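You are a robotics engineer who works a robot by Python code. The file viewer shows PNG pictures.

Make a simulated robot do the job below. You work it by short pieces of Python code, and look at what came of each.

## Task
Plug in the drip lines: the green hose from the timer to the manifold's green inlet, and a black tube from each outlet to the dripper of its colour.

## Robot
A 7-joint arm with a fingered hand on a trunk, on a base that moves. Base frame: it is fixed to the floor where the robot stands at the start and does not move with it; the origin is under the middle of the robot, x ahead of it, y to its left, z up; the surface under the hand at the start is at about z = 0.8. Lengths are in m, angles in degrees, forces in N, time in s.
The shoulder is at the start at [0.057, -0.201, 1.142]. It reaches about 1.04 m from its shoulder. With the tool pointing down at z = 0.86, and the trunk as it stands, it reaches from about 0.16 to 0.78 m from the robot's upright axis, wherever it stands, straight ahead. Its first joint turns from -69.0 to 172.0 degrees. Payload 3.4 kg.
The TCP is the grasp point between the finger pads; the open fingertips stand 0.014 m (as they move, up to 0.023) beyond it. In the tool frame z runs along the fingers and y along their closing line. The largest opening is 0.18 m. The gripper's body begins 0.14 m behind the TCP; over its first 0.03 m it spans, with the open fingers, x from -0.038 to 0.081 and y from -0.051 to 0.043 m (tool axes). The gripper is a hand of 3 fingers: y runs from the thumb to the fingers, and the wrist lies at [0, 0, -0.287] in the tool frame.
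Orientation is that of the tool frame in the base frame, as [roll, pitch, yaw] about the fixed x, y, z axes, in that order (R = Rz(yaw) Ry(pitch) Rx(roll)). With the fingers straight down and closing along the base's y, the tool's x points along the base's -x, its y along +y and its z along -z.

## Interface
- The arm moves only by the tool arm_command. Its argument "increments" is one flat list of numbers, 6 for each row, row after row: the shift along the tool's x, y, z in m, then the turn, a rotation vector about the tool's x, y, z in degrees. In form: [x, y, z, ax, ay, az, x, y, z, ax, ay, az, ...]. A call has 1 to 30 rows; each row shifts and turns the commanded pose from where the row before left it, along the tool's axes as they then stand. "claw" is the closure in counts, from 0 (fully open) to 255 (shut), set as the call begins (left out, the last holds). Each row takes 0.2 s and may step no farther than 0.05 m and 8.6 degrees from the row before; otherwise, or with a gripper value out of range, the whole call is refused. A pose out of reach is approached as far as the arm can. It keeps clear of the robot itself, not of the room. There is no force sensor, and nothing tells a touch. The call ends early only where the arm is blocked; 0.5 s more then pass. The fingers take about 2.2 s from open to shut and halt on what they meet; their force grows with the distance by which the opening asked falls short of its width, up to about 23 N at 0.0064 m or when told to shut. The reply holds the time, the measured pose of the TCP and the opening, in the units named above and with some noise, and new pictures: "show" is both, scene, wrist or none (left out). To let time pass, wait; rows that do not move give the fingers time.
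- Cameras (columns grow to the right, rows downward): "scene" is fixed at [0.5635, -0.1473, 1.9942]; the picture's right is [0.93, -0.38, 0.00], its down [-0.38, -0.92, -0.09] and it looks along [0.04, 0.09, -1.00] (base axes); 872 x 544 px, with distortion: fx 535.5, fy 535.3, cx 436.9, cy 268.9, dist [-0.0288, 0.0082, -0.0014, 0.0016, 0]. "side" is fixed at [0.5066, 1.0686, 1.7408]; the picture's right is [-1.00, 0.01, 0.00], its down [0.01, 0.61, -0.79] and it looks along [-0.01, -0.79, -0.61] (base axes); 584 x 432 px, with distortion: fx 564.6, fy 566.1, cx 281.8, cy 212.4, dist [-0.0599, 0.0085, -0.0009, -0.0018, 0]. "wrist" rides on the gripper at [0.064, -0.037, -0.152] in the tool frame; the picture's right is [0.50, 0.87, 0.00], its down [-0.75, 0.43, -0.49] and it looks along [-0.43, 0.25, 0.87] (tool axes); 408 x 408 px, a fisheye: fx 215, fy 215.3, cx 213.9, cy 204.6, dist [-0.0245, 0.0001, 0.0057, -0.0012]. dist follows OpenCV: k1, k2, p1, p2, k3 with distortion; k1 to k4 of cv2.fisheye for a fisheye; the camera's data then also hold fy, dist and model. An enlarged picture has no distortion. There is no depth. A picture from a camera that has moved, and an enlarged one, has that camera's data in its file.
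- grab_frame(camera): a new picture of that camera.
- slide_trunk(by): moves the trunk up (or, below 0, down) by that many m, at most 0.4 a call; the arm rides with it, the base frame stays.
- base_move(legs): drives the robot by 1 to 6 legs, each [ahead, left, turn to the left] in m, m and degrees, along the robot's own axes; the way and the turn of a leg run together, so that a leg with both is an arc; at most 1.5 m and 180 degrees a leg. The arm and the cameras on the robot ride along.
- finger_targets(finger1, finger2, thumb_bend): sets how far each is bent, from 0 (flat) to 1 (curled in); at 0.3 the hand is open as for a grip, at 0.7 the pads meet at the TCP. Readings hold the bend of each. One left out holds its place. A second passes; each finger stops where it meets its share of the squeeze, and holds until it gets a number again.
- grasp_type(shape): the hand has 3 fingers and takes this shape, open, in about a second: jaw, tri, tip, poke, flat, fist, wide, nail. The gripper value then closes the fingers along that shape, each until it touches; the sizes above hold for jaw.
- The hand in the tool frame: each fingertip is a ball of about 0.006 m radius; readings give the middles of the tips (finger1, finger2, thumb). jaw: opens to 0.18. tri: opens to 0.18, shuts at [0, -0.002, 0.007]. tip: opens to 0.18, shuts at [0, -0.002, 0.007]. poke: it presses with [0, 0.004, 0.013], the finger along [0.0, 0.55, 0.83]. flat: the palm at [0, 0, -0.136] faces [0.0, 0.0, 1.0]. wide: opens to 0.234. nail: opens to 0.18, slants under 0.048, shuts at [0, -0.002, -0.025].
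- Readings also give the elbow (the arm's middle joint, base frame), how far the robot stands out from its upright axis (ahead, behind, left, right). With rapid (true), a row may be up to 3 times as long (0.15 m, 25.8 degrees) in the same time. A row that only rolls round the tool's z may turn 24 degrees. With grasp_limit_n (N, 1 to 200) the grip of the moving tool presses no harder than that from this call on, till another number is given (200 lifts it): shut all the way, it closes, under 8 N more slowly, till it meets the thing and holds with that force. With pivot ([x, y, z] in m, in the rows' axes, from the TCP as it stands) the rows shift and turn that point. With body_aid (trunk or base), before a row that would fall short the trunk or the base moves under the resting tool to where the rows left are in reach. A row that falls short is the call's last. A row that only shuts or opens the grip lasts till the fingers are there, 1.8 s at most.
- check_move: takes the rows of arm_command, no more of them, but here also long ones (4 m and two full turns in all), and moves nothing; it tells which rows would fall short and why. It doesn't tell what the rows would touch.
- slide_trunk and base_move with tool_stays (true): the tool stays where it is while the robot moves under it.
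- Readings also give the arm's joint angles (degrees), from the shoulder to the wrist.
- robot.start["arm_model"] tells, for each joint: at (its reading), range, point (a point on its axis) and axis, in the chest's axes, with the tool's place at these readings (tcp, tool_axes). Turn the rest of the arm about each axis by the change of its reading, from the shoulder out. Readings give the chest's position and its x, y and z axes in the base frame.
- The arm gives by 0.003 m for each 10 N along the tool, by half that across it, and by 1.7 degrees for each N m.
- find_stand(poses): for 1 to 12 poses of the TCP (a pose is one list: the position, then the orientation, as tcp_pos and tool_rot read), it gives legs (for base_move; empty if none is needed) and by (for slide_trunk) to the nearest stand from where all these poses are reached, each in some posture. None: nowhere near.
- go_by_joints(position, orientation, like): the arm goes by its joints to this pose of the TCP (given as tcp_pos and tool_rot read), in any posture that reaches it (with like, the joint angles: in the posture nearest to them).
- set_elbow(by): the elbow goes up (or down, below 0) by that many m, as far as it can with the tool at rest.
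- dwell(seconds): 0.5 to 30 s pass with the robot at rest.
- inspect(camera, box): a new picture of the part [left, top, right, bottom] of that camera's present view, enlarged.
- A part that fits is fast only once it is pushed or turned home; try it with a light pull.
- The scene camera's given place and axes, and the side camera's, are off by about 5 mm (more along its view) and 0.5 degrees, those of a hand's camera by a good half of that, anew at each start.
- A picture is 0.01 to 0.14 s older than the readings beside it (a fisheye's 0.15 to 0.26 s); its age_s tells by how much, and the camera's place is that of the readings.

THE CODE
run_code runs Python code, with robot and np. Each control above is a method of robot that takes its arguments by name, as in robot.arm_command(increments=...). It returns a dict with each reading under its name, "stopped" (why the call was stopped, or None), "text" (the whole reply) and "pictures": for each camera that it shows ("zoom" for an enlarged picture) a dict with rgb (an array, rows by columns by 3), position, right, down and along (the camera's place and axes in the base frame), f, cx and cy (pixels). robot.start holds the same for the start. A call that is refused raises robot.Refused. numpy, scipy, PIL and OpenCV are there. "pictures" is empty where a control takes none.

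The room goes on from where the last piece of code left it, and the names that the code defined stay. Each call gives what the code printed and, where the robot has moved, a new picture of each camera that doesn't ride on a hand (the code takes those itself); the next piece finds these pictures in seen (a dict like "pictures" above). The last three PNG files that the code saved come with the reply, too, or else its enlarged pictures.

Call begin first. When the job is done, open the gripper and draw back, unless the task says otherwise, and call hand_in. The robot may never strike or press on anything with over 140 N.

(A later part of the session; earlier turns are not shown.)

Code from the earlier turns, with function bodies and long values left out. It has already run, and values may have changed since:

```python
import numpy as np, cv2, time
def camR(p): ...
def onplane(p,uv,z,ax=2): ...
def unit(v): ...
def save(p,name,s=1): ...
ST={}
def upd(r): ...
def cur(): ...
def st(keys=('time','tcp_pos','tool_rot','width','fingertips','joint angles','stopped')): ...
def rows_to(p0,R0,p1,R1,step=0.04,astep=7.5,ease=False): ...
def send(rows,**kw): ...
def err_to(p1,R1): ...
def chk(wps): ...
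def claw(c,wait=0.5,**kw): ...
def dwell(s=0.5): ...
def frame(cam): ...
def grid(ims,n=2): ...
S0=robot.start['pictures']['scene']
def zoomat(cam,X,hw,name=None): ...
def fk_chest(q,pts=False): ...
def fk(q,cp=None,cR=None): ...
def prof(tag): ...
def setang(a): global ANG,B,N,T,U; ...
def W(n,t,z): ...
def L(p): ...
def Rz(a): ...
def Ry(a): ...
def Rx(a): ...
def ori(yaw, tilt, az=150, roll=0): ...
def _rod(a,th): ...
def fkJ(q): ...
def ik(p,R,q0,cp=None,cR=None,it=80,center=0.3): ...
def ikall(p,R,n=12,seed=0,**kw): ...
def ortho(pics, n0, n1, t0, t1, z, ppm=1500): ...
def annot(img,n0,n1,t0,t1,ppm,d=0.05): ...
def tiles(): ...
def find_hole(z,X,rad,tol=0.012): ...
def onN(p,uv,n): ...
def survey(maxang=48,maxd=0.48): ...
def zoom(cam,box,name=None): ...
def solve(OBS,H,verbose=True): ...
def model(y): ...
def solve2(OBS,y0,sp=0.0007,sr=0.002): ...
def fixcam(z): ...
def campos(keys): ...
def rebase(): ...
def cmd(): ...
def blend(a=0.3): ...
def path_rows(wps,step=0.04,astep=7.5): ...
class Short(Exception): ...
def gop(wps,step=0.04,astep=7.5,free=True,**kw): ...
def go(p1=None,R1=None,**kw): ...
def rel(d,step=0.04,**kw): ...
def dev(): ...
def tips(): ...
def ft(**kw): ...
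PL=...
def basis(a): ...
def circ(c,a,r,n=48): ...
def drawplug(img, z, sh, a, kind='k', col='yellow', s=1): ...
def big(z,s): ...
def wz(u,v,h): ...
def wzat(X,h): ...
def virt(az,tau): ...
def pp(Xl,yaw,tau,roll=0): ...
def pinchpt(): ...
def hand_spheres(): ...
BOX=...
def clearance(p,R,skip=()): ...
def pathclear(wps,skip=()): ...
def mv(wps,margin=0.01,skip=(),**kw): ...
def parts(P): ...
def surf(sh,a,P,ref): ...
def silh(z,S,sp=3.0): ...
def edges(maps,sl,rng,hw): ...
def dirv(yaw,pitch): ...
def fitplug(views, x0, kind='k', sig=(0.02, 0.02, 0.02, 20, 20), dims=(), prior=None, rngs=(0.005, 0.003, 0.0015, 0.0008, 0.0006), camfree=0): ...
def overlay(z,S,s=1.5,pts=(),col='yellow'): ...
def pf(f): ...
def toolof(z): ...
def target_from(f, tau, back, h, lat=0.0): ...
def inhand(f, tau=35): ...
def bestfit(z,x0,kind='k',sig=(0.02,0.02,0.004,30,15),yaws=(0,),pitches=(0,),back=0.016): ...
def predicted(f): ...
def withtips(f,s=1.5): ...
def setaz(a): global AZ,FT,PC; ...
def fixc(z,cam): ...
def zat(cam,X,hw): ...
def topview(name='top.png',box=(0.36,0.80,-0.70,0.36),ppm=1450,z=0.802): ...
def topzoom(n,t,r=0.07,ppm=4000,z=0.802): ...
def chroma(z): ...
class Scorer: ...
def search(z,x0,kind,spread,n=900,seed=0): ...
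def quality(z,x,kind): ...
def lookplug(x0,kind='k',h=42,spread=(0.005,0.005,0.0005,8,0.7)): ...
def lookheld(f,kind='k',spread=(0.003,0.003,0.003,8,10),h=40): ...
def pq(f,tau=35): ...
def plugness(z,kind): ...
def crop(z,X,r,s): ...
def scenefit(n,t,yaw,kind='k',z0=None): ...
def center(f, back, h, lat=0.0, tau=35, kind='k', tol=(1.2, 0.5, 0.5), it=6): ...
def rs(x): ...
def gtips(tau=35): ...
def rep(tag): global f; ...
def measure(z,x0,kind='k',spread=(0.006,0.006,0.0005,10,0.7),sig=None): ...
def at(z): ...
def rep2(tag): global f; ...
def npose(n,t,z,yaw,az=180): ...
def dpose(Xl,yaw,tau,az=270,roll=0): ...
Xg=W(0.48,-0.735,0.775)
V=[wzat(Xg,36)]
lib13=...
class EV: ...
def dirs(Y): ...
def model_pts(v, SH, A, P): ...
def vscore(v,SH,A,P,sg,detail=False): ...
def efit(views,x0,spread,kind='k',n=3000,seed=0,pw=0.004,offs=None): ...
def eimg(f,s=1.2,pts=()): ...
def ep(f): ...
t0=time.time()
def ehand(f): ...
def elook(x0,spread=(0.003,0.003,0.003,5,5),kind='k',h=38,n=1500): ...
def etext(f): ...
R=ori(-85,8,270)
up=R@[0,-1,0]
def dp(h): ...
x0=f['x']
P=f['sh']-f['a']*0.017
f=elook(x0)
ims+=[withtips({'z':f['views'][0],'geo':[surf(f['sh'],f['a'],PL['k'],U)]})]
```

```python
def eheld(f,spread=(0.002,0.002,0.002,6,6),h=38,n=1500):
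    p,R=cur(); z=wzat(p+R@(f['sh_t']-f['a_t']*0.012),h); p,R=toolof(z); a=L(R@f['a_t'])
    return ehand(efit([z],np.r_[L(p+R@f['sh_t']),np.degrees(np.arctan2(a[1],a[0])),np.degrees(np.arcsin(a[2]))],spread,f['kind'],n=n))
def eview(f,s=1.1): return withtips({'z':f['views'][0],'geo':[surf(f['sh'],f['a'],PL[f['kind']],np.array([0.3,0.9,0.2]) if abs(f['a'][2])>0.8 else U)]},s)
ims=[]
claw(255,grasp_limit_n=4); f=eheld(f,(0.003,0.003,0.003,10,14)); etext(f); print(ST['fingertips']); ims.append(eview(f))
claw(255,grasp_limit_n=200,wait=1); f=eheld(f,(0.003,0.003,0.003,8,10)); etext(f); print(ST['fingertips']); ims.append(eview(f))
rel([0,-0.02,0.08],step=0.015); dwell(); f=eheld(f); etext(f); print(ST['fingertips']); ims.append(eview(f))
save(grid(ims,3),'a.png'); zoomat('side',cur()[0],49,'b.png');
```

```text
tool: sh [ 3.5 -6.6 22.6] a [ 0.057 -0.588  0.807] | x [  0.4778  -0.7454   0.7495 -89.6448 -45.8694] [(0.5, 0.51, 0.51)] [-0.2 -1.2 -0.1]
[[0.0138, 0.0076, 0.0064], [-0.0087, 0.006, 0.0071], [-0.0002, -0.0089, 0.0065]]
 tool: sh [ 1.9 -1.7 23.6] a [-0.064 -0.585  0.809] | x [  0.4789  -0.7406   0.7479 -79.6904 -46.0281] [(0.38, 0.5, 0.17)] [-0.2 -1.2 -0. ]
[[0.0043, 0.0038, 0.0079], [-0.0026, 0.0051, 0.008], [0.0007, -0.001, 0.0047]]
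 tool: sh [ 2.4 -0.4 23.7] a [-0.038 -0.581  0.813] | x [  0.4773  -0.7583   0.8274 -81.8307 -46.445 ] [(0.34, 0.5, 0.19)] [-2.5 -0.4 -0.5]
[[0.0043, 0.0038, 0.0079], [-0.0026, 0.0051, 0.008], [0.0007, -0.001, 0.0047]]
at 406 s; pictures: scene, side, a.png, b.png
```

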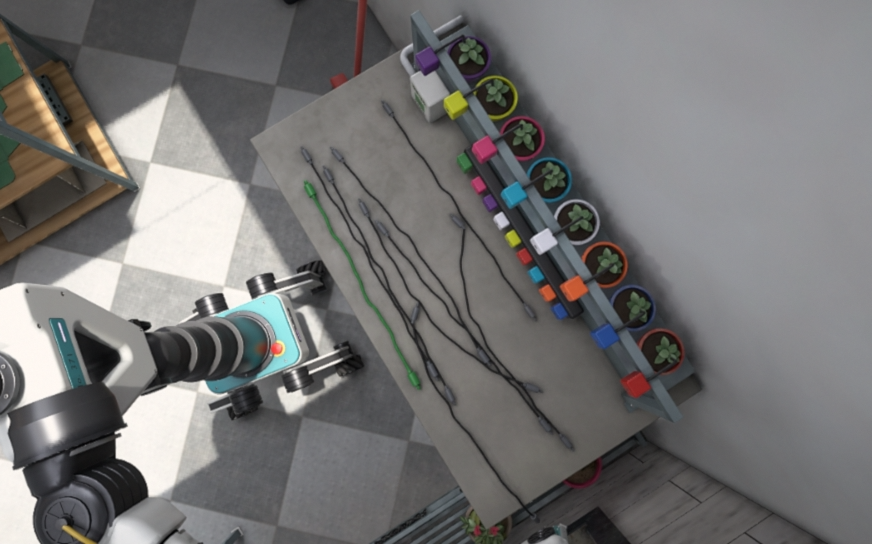

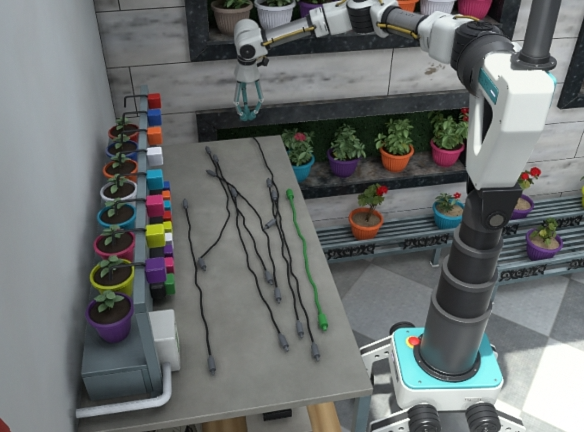

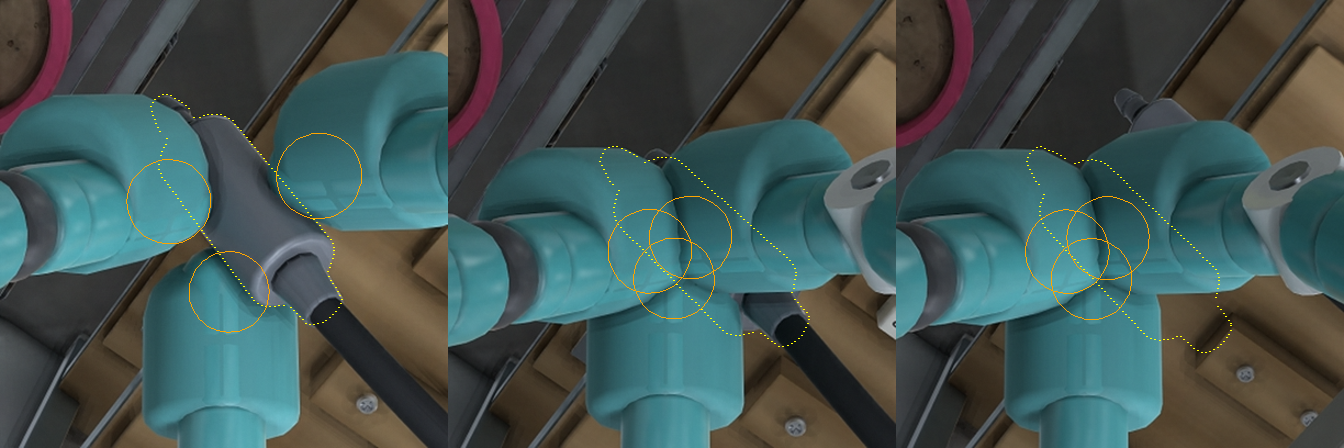

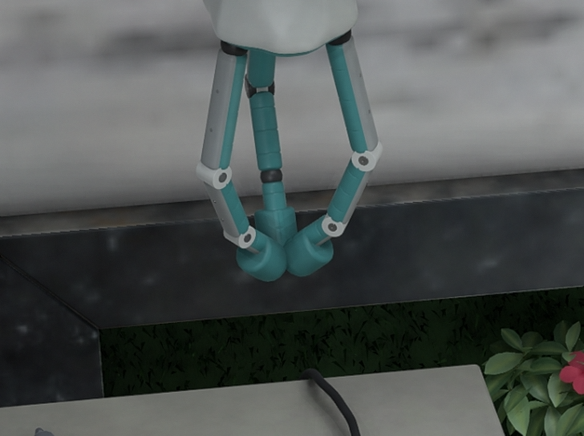

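```python
claw(200); x0=np.array([0.482,-0.745,0.753,-85,-42]); P=W(*x0[:3])-dirv(*x0[3:])*0.017
mv(dp(0.04),margin=0.003); dwell(); f=elook(x0,(0.006,0.005,0.005,10,8),n=3000); etext(f); ims=eimg(f,1.1)
assert f['q'][0][0]>0.5
x0=f['x']; P=f['sh']-f['a']*0.014; R=ori(x0[3],8,270); up=R@[0,-1,0]
mv(dp(0.0),margin=0.0,step=0.012); dwell(); f=elook(x0); etext(f)
claw(255,grasp_limit_n=3); f=eheld(f,(0.003,0.003,0.003,10,14)); etext(f); print(ST['fingertips']); ims.append(eview(f))
rel([0,-0.045,-0.06],step=0.012); dwell(); f=eheld(f); etext(f); print(ST['fingertips']); ims.append(eview(f))
claw(170); rel([0,0,0.06],step=0.02); dwell(1); Xg=W(0.485,-0.745,0.70); ims.append(big(wzat(Xg,60),1.1))
save(grid(ims,2),'a.png')
```

```text
tool: sh [  2.4 -10.8  63.5] a [-0.013 -0.622  0.783] | x [  0.479   -0.748    0.7484 -83.9836 -43.4726] [(0.68, 0.78, 1.0)] [-0.3  0.5 -0.1]
 tool: sh [-0.8 -5.2 16.6] a [-0.002 -0.624  0.782] | x [  0.4782  -0.7472   0.7483 -83.8363 -43.6797] [(0.72, 0.79, 1.0)] [-0.1  0.1 -0.5]
 tool: sh [ 1.2 -3.9 20.5] a [ 0.053 -0.574  0.817] | x [  0.4761  -0.7467   0.7443 -88.4685 -47.0962] [(0.5, 0.46, 0.45)] [-0.2  0.1 -0.5]
[[0.0122, 0.0063, 0.0077], [-0.011, 0.0054, 0.0077], [0.0004, -0.0093, 0.0069]]
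OFF by [0.0153 0.4457]
time: 414.9
tcp_pos: [0.6055, -0.6826, 0.7179]
tool_rot: [-172.2, 0.3, -163.9]
width: 0.008
shape: jaw
bend: [0.67, 0.67, 0.68]
fingertips: [[0.0122, 0.0063, 0.0077], [-0.0097, 0.0065, 0.0078], [0.0004, -0.0093, 0.0069]]
joint angles: [69.9, 40.4, -99.4, 20.8, 99.6, -61.1, -124.7]
elbow: [0.3212, -0.4243, 1.136]
out of reach, approached as far as the arm can: row 6 (row 6: the arm is stretched; short by 0.008 m and 0.0 degrees)
joints allow a turn about the tool's z of: [300.0, -50.0]
trunk travel left (down, up): [-0.36, 0.182]
robot x, y, heading: [-0.0032, 0.0019, 0.0]
stands out: [0.668, 0.255, 0.235, 0.739]
chest position: [0.0139, -0.0071, 1.2563]
chest axes: [[0.9995, 0.0001, -0.0327], [0.0001, 1.0, 0.0057], [0.0327, -0.0057, 0.9994]]
Traceback (most recent call last):
  File "code60", line 8, in <module>
    rel([0,-0.045,-0.06],step=0.012); dwell(); f=eheld(f); etext(f); print(ST['fingertips']); ims.append(eview(f))
    ~~~^^^^^^^^^^^^^^^^^^^^^^^^^^^^^
Short
at 415 s; pictures: scene, side, 1035_zoom.png, 1040_zoom.png, 1044_zoom.png
```

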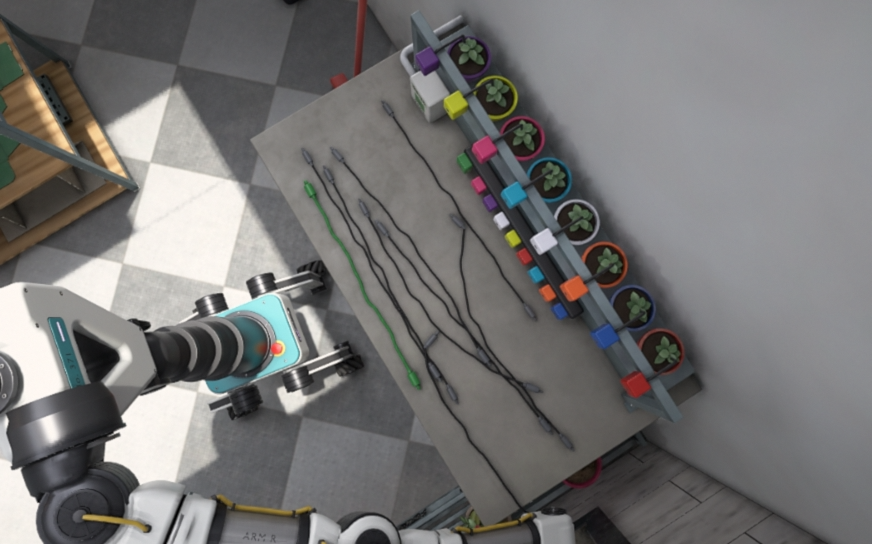

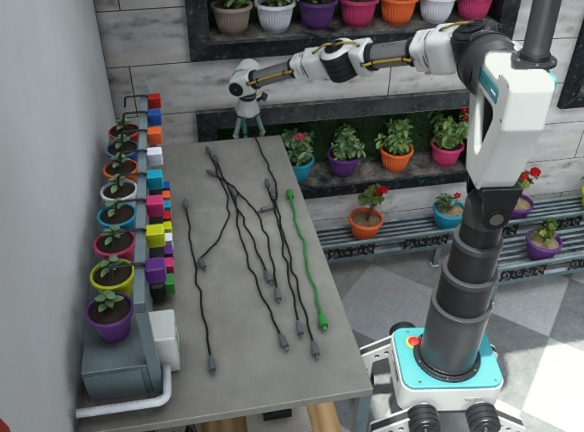

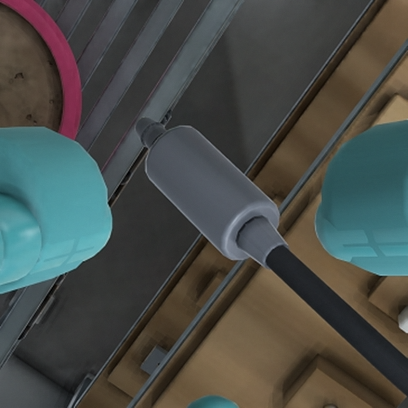

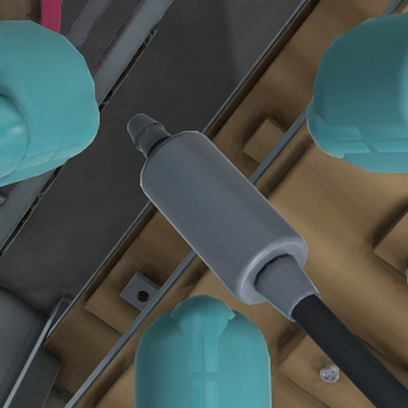

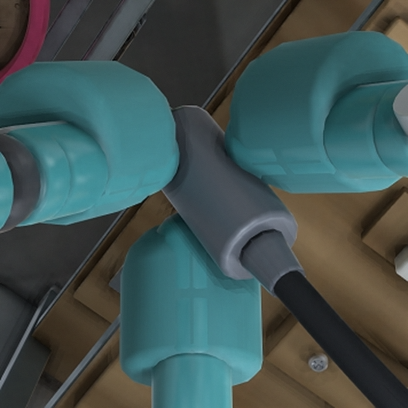

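```python
claw(170); mv((cmd()[0]+W(0,0.012,0.06),None),margin=0.003,step=0.02); upd(robot.slide_trunk(by=-0.08,tool_stays=True)); rebase(); dwell(1)
x0=np.array([0.47,-0.752,0.70,-85,-65]); z=wzat(W(*x0[:3]),55); f=ehand(efit([z],x0,(0.012,0.012,0.015,15,15),n=8000)); etext(f); st()
save(grid([eview(f,1.5),big(frame('wrist'),1.5)]),'a.png')
```

```text
tool: sh [  0.1  23.5 100.1] a [-0.005 -0.226  0.974] | x [  0.4771  -0.7512   0.6765 -83.0597 -68.986 ] [(0.68, 0.34, 1.0)] [-1.2  0.1 -0.2]
{'time': 422.0, 'tcp_pos': [0.6, -0.6685, 0.7812], 'tool_rot': [-172.0, -0.1, -164.1], 'width': 0.0583, 'fingertips': [[0.0305, 0.0185, 0.0083], [-0.031, 0.0181, 0.0079], [0.0001, -0.0355, 0.0081]], 'joint angles': [95.1, 64.3, -108.7, 67.1, 88.9, -70.7, -101.6], 'stopped': None}
at 422 s; pictures: scene, side, a.png
```

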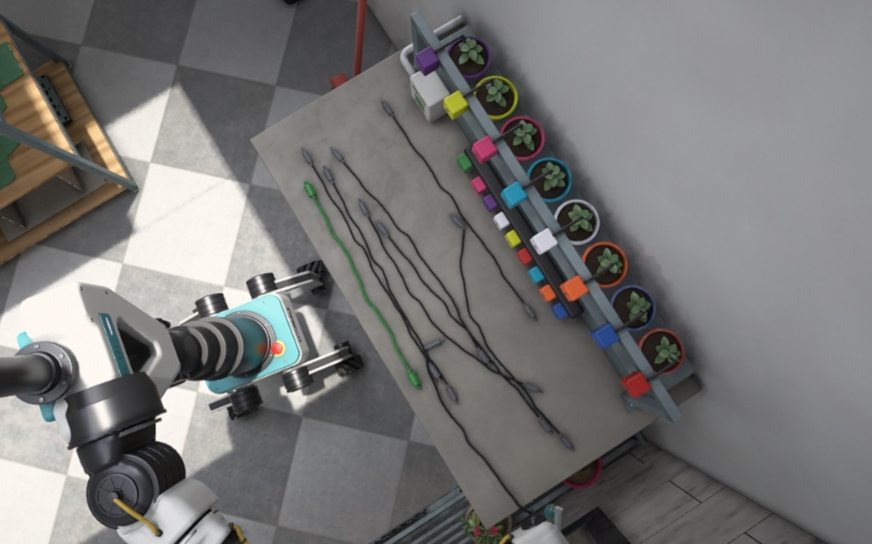

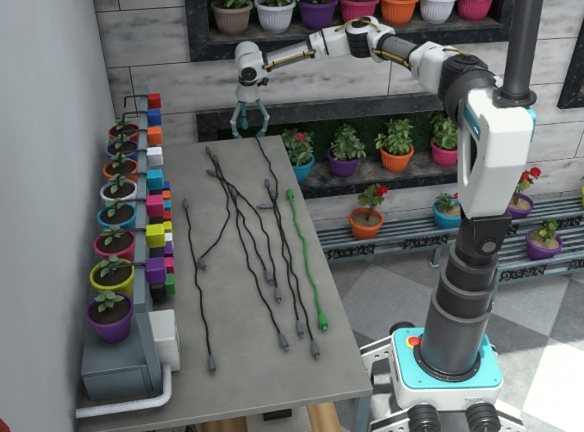

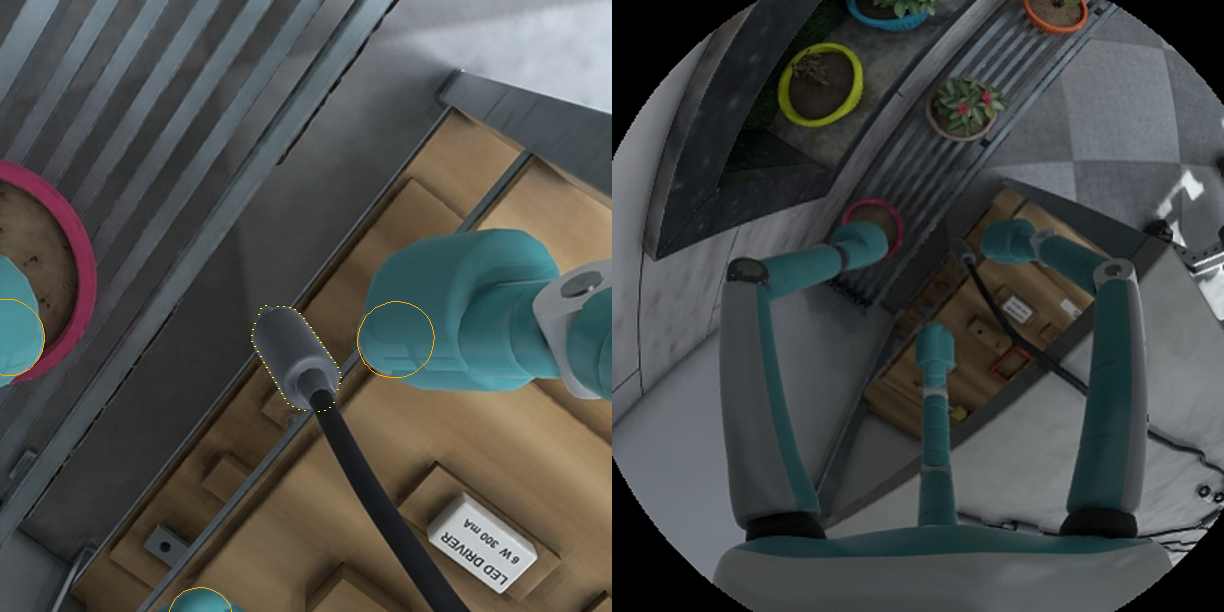

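```python
BOX['table']=((0.379,0.92),(-0.682,0.333),(0.3,0.7955))
claw(205); x0=f['x']; R=ori(x0[3],9,270); up=R@[0,-1,0]; P=f['sh']-f['a']*0.019
def dp(h): return P-R@np.array([0,0,0.007+h]),R
mv([dp(0.07),dp(0.035)],margin=0.003,step=0.02); dwell(); f=elook(x0,(0.003,0.003,0.005,5,5)); etext(f); x0=f['x']; P=f['sh']-f['a']*0.019
mv(dp(0.0),margin=0.002,step=0.012); dwell(); f=elook(x0); etext(f); ims=[eview(f)]
claw(255,grasp_limit_n=4); f=eheld(f,(0.003,0.003,0.003,8,8)); etext(f); print(ST['fingertips']); ims.append(eview(f))
for F in (9,15,200):
    claw(255,grasp_limit_n=F,wait=1); f=eheld(f,(0.002,0.002,0.003,6,6)); etext(f); print(F,ST['fingertips']); ims.append(eview(f))
save(grid(ims,3),'a.png')
```

```text
TOO CLOSE (0.0013, 'table', (-0.052, 0.03, -0.07))
Traceback (most recent call last):
  File "code62", line 5, in <module>
    mv([dp(0.07),dp(0.035)],margin=0.003,step=0.02); dwell(); f=elook(x0,(0.003,0.003,0.005,5,5)); etext(f); x0=f['x']; P=f['sh']-f['a']*0.019
    ~~^^^^^^^^^^^^^^^^^^^^^^^^^^^^^^^^^^^^^^^^^^^^^
Short
at 424 s; pictures: scene, side
```

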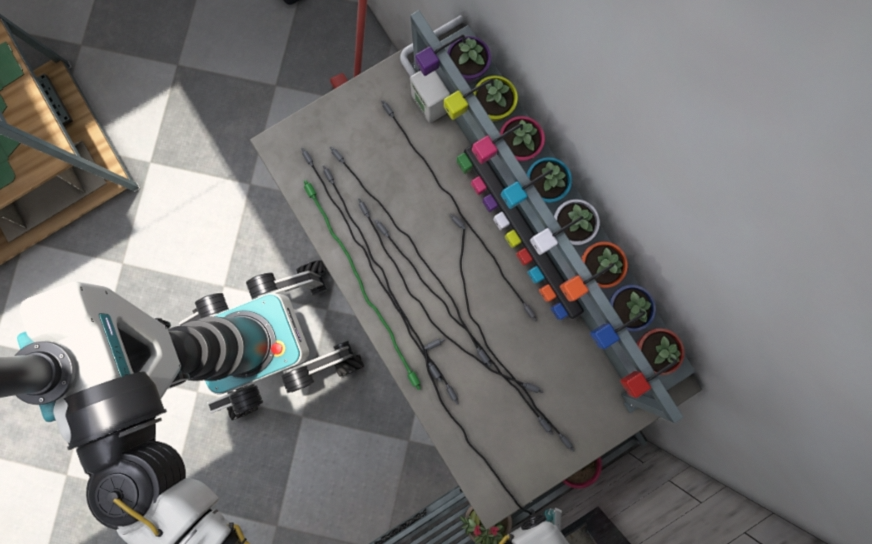

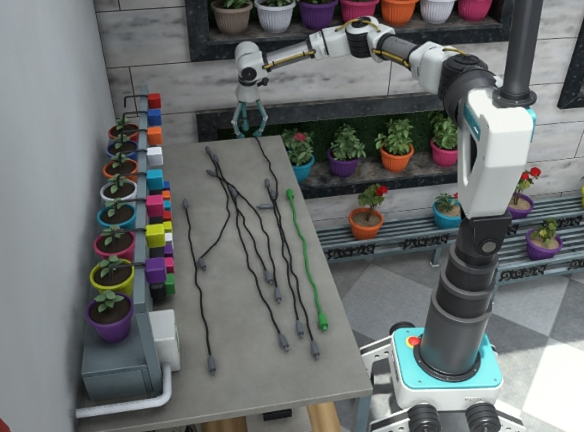

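```python
R=ori(-90,6,270); P=f['sh']-f['a']*0.019
def dp(h): return P-R@np.array([0,0,0.007])+U*h,R
print(clearance(*dp(0)))
mv([dp(0.07),dp(0.035)],margin=0.003,step=0.02); dwell(); f=elook(x0,(0.003,0.003,0.005,5,5)); etext(f); x0=f['x']; P=f['sh']-f['a']*0.019
mv(dp(0.0),margin=0.002,step=0.012); dwell(); f=elook(x0); etext(f); ims=[eview(f)]
claw(255,grasp_limit_n=4); f=eheld(f,(0.003,0.003,0.003,8,8)); etext(f); print(ST['fingertips']); ims.append(eview(f))
for F in (9,15,200):
    claw(255,grasp_limit_n=F,wait=1); f=eheld(f,(0.002,0.002,0.003,6,6)); etext(f); print(F,ST['fingertips']); ims.append(eview(f))
save(grid(ims,3),'a.png')
```

```text
(0.0154, 'table', (-0.052, 0.03, -0.07))
 tool: sh [-1.  -1.4 55.3] a [-0.049 -0.255  0.966] | x [  0.4767  -0.7506   0.6785 -82.1579 -69.082 ] [(0.72, 0.34, 1.0)] [ 0.3 -0.2 -1.7]
 tool: sh [-2.4 -6.2 23.9] a [-0.043 -0.252  0.967] | x [  0.4772  -0.7499   0.6777 -83.1457 -69.2816] [(0.71, 0.29, 1.0)] [-1.1 -0.2 -1.5]
 tool: sh [-0.2 -3.7 24.3] a [-0.048 -0.186  0.981] | x [  0.475   -0.7477   0.6772 -80.637  -73.0667] [(0.52, 0.32, 0.52)] [-1.2 -0.3 -1.4]
[[0.0104, 0.0059, 0.0064], [-0.0105, 0.0059, 0.007], [0.0007, -0.0118, 0.007]]
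 tool: sh [-0.  -3.5 24.2] a [-0.012 -0.184  0.983] | x [  0.4748  -0.7474   0.6771 -87.5961 -73.3933] [(0.5, 0.33, 0.5)] [-1.1 -0.2 -1.4]
9 [[0.0095, 0.0065, 0.0072], [-0.0104, 0.0048, 0.0067], [0.0005, -0.0112, 0.0065]]
 tool: sh [ 0.5 -3.2 22.4] a [-0.016 -0.162  0.987] | x [  0.4743  -0.7469   0.6789 -86.6631 -74.6736] [(0.49, 0.33, 0.48)] [-1.2 -0.2 -1.4]
15 [[0.0091, 0.0054, 0.0067], [-0.0091, 0.005, 0.007], [0.0001, -0.0101, 0.0059]]
 tool: sh [-0.6 -2.1 25.5] a [-0.003 -0.193  0.981] | x [  0.4754  -0.7461   0.6757 -89.5214 -72.881 ] [(0.49, 0.36, 0.46)] [-1.1 -0.2 -1.5]
200 [[0.0094, 0.0059, 0.006], [-0.0096, 0.0062, 0.0069], [-0.0008, -0.0096, 0.005]]
at 434 s; pictures: scene, side, a.png
```

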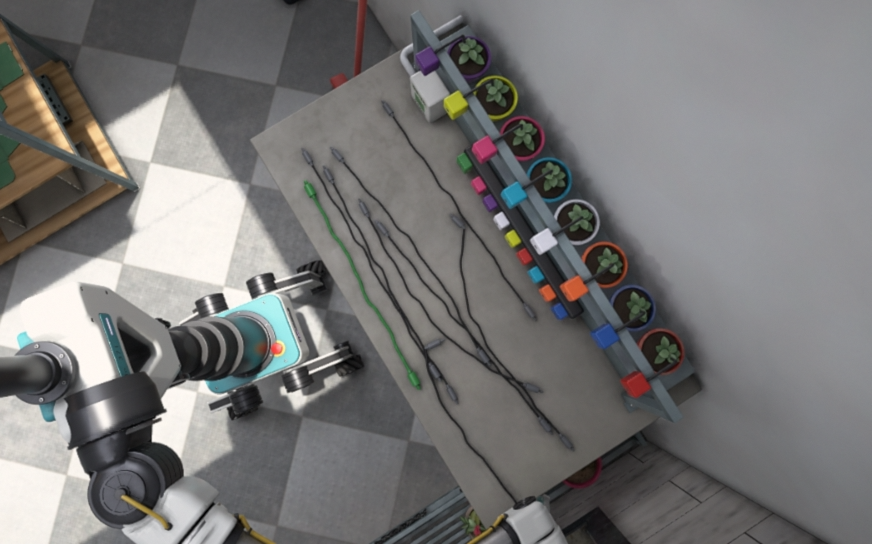

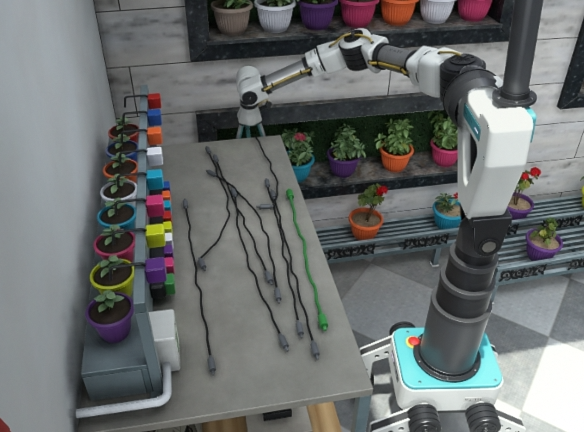

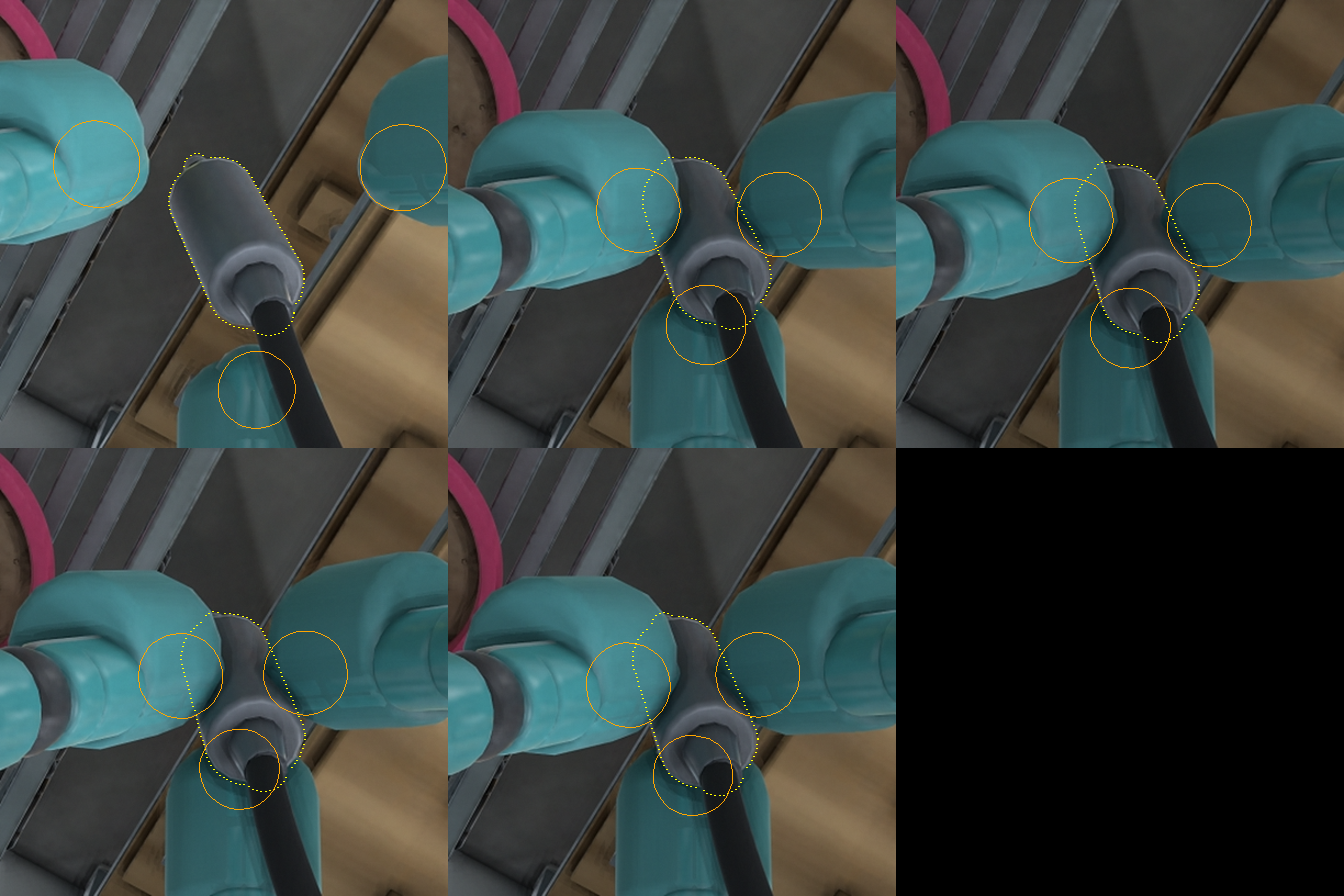

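```python
print(cmd()[0]@B)
wps=[dpose((0.477,-0.75,0.84),-90,10),dpose((0.52,-0.70,0.92),-60,40),dpose((0.62,-0.55,0.93),0,79)]
mv(wps,margin=0.003,step=0.02,astep=5); dwell(1); st(); f=eheld(f); etext(f)
Xt=f['sh']; zs=crop(zat('side',Xt,49),Xt,100,1); zc=crop(zat('scene',Xt,73),Xt,140,1); zs['pch']=(0.06,0.07,0); zc['pch']=(0.02,0.065,0)
g=efit([zs,zc],f['x'],(0.002,0.002,0.002,4,4)); ep(g)
S_=surf(g['sh'],g['a'],PL['k'],U); save(grid([eview(f),overlay(zs,S_,2.2),overlay(zc,S_,1.6)],3),'a.png')
```

```text
[ 0.4756 -0.7432  0.703 ]
{'time': 442.9, 'tcp_pos': [0.6976, -0.4384, 0.9311], 'tool_rot': [-101.1, 0.1, -79.9], 'width': 0.0125, 'fingertips': [[0.0082, 0.005, 0.0063], [-0.0071, 0.0061, 0.0058], [0.0002, -0.0105, 0.0059]], 'joint angles': [84.8, 83.9, -107.5, 94.8, -87.2, -16.7, -6.2], 'stopped': None}
 tool: sh [-0.3 -1.6 25.5] a [-0.01  -0.092  0.996] | x [ 0.6383 -0.5504  0.9263  0.926  -5.8446] [(0.46, 0.55, 0.46)] [-0.4 -0.7 -0.1]
 efit [ 0.6374 -0.5503  0.925   2.1419 -7.0135] 0.767 [(0.51, 0.7, 0.54), (0.45, 0.59, 0.66)]
at 443 s; pictures: scene, side, a.png
```

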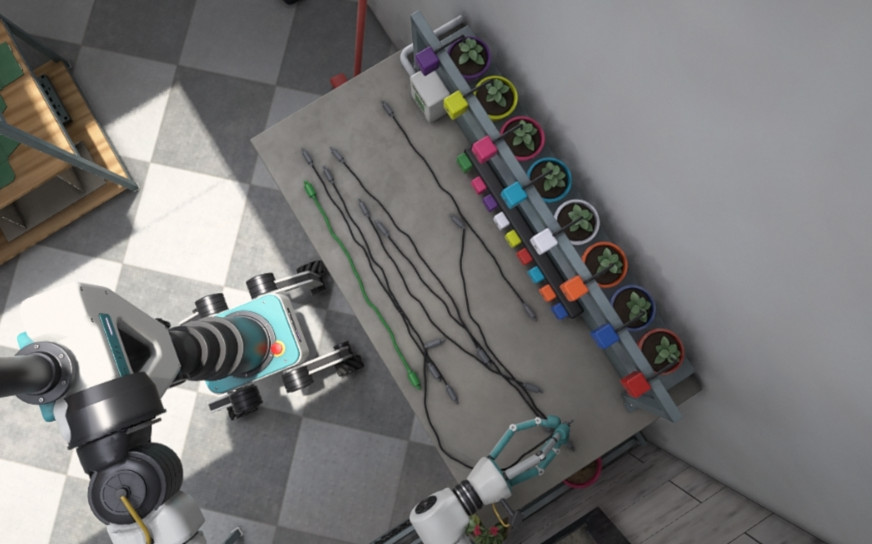

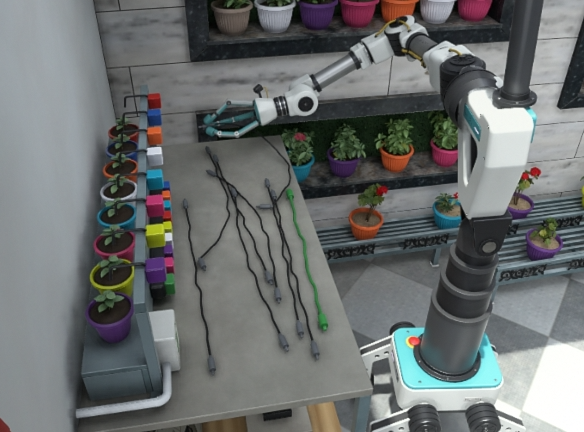

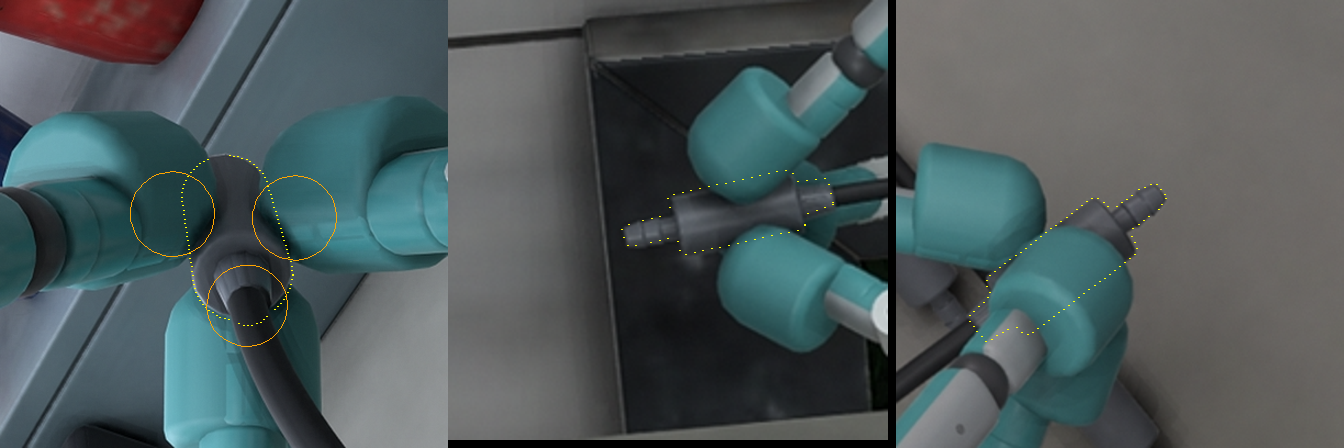

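```python
wps=[dpose((0.54,-0.70,0.92),-60,40),dpose((0.50,-0.765,0.84),-90,10),dpose((0.50,-0.755,0.70),-90,6)]
mv(wps,margin=0.003,step=0.02,astep=5); dwell(0.5)
claw(185); mv(dpose((0.50,-0.765,0.90),-90,6),step=0.02,margin=0.003); dwell(1)
save(frame('wrist'),'a.png',1.5); st(); topview('b.png');
```

```text
{'time': 457.9, 'tcp_pos': [0.6244, -0.6675, 0.9073], 'tool_rot': [-174.0, 0.2, -170.1], 'width': 0.0488, 'fingertips': [[0.0272, 0.0149, 0.0068], [-0.0271, 0.0156, 0.0066], [0.0007, -0.031, 0.0074]], 'joint angles': [105.1, 60.4, -104.4, 59.2, 90.9, -86.0, -101.5], 'stopped': None}
at 458 s; pictures: scene, side, a.png, b.png
```

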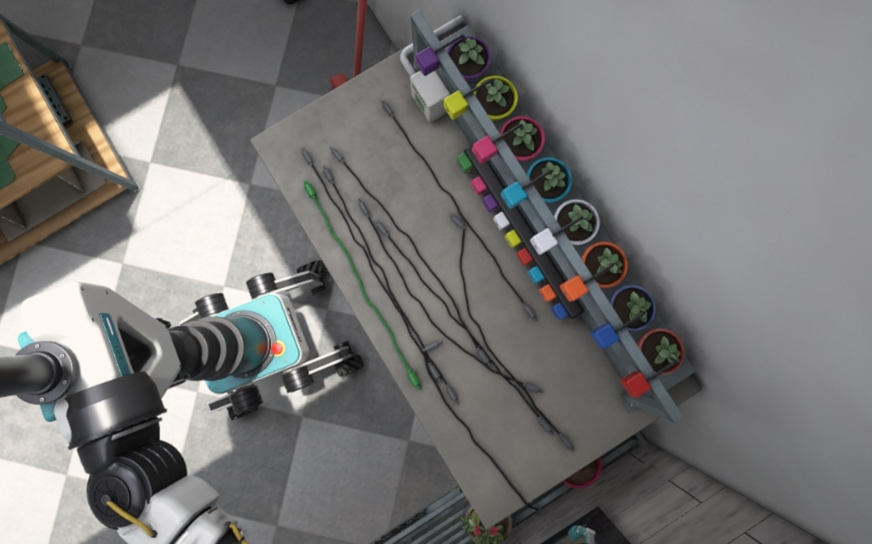

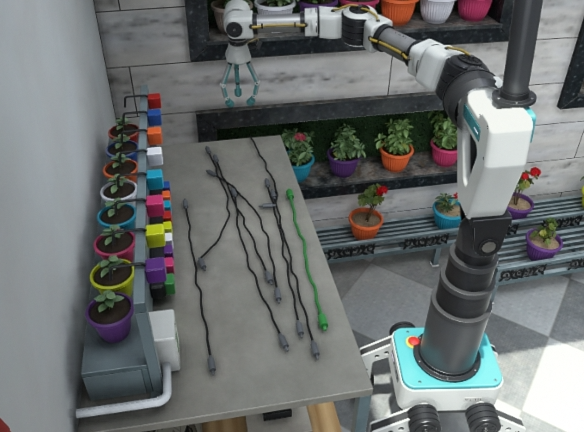

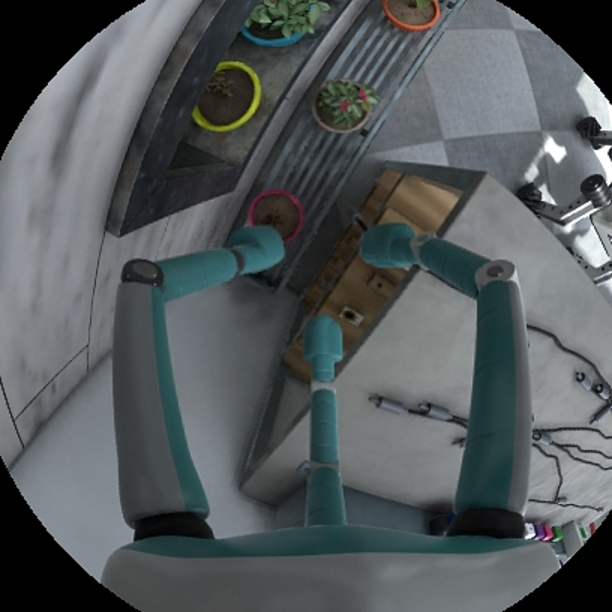

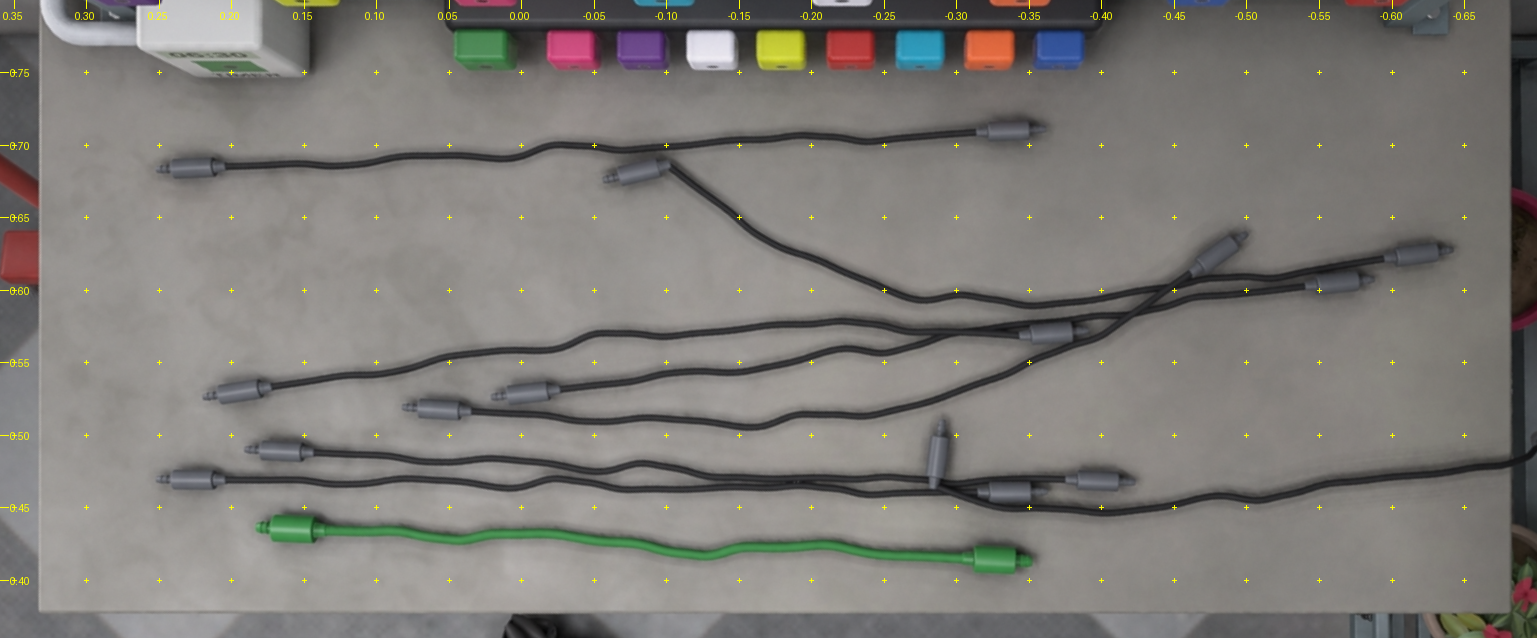

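```python
print('shelf foot',onplane(S0,(137,190),0.0),onplane(S0,(60,225),0.1),onplane(S0,(0,120),0.8),'broom',L(onplane(S0,(340,80),0.03)),L(onplane(S0,(358,40),0.4)))
mv([dpose((0.52,-0.55,1.0),-60,10,240),dpose((0.52,-0.25,1.0),0,0,180)]); st()
r=upd(robot.base_move(legs=[[-0.037,0.217,9.8]])); print(ST['text']); rebase()
```

```text
shelf foot [-0.3156  0.7437  0.    ] [-0.578   0.6851  0.1   ] [-0.2119  0.6699  0.8   ] broom [0.6994 0.7292 0.03  ] [0.7825 0.6287 0.4   ]
{'time': 461.4, 'tcp_pos': [0.5547, -0.1558, 1.0045], 'tool_rot': [180.0, 0.1, -170.1], 'width': 0.0488, 'fingertips': [[0.0272, 0.0149, 0.0068], [-0.0271, 0.0156, 0.0066], [0.0007, -0.031, 0.0074]], 'joint angles': [115.3, 43.9, -95.9, 112.9, 106.1, -92.0, -31.3], 'stopped': None}
time: 463.8
tcp_pos: [0.5162, 0.1602, 1.0081]
tool_rot: [-179.8, 0.2, -160.1]
width: 0.0488
shape: jaw
bend: [0.59, 0.59, 0.59]
fingertips: [[0.0272, 0.0149, 0.0068], [-0.0271, 0.0156, 0.0066], [0.0007, -0.031, 0.0074]]
joint angles: [115.3, 43.7, -95.9, 112.8, 106.2, -92.0, -31.3]
elbow: [0.3484, -0.1663, 1.2754]
trunk travel left (down, up): [-0.282, 0.261]
robot x, y, heading: [-0.0553, 0.2129, 10.0]
stands out: [0.617, 0.288, 0.268, 0.516]
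chest position: [-0.0247, 0.2173, 1.1751]
chest axes: [[0.9805, 0.1732, -0.0925], [-0.1738, 0.9848, 0.0009], [0.0913, 0.0152, 0.9957]]
at 464 s; pictures: scene, side
```

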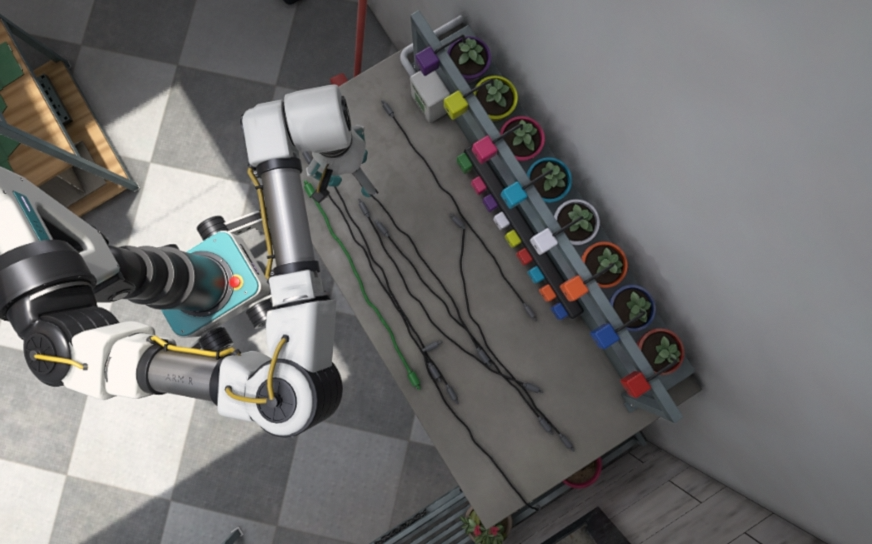

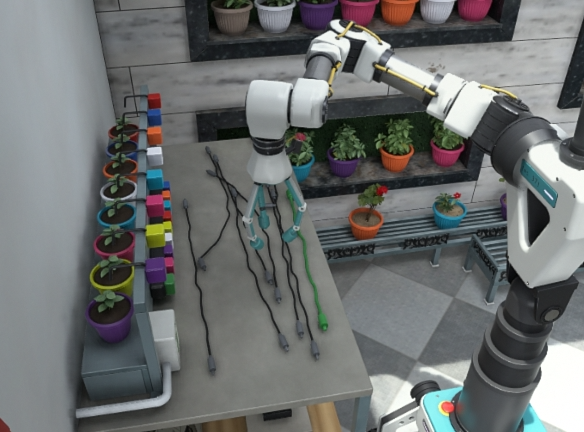

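```python
upd(robot.grasp_type(shape='nail')); claw(190); print(ST['fingertips'])
g,tr,ro,n_=campos(['timer','Mgreen','Mpink','Mpurple','Dyellow','Dpink']); print('cam offset',L(tr-g)*1000,ro,n_)
mv([npose(0.46,0.16,0.95,90,0),npose(0.436,0.158,0.86,90,0)]); dwell(); st()
Xg=W(0.436,0.16,0.805); VG=[wzat(Xg,42),crop(zat('side',Xg,49),Xg,110,1)]
mv(npose(0.46,0.17,0.86,120,0)); dwell(); VG.append(wzat(Xg,42))
x=search(VG[0],[0.436,0.173,0.8055,90,0],'g',(0.004,0.004,0.001,5,1))
fg=fitplug(VG,x,'g',dims=('R','Lb','Ln','rn','Lr','rr'),camfree=0.001,sig=(0.01,0.01,0.001,10,1),prior=[0.436,0.173,0.8055,90,0],rngs=(0.003,0.002,0.0015,0.001,0.0007,0.0006)); pf(fg)
save(grid([overlay(z,g_,s) for z,g_,s in zip(VG,fg['geo'],(1.3,2.4,1.3))],3),'a.png')
```

```text
[[0.025, 0.0156, -0.0246], [-0.0257, 0.0134, -0.025], [-0.0001, -0.0301, -0.0251]]
cam offset [-0.7003  0.9182 -0.4477] [-0.0194  0.0026  0.0424] 2
{'time': 474.0, 'tcp_pos': [0.4066, 0.2264, 0.8343], 'tool_rot': [-180.0, -0.2, 99.8], 'width': 0.0458, 'fingertips': [[0.025, 0.0156, -0.0246], [-0.0257, 0.0134, -0.025], [-0.0001, -0.0301, -0.0251]], 'joint angles': [108.9, 36.5, -112.5, 130.9, 88.7, -72.1, 92.6], 'stopped': None}
fit [ 0.437   0.1682  0.8046 87.2332 -0.0577] sd [0.59 0.7  0.81 0.13 0.53] [(234, 246), (116, 185), (174, 254)] 0.16 {'R': 0.0096, 'Lb': 0.02884, 'Ln': 0.01197, 'rn': 0.00475, 'Lr': 0.01135, 'rr': 0.0047}
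at 476 s; pictures: scene, side, a.png
```

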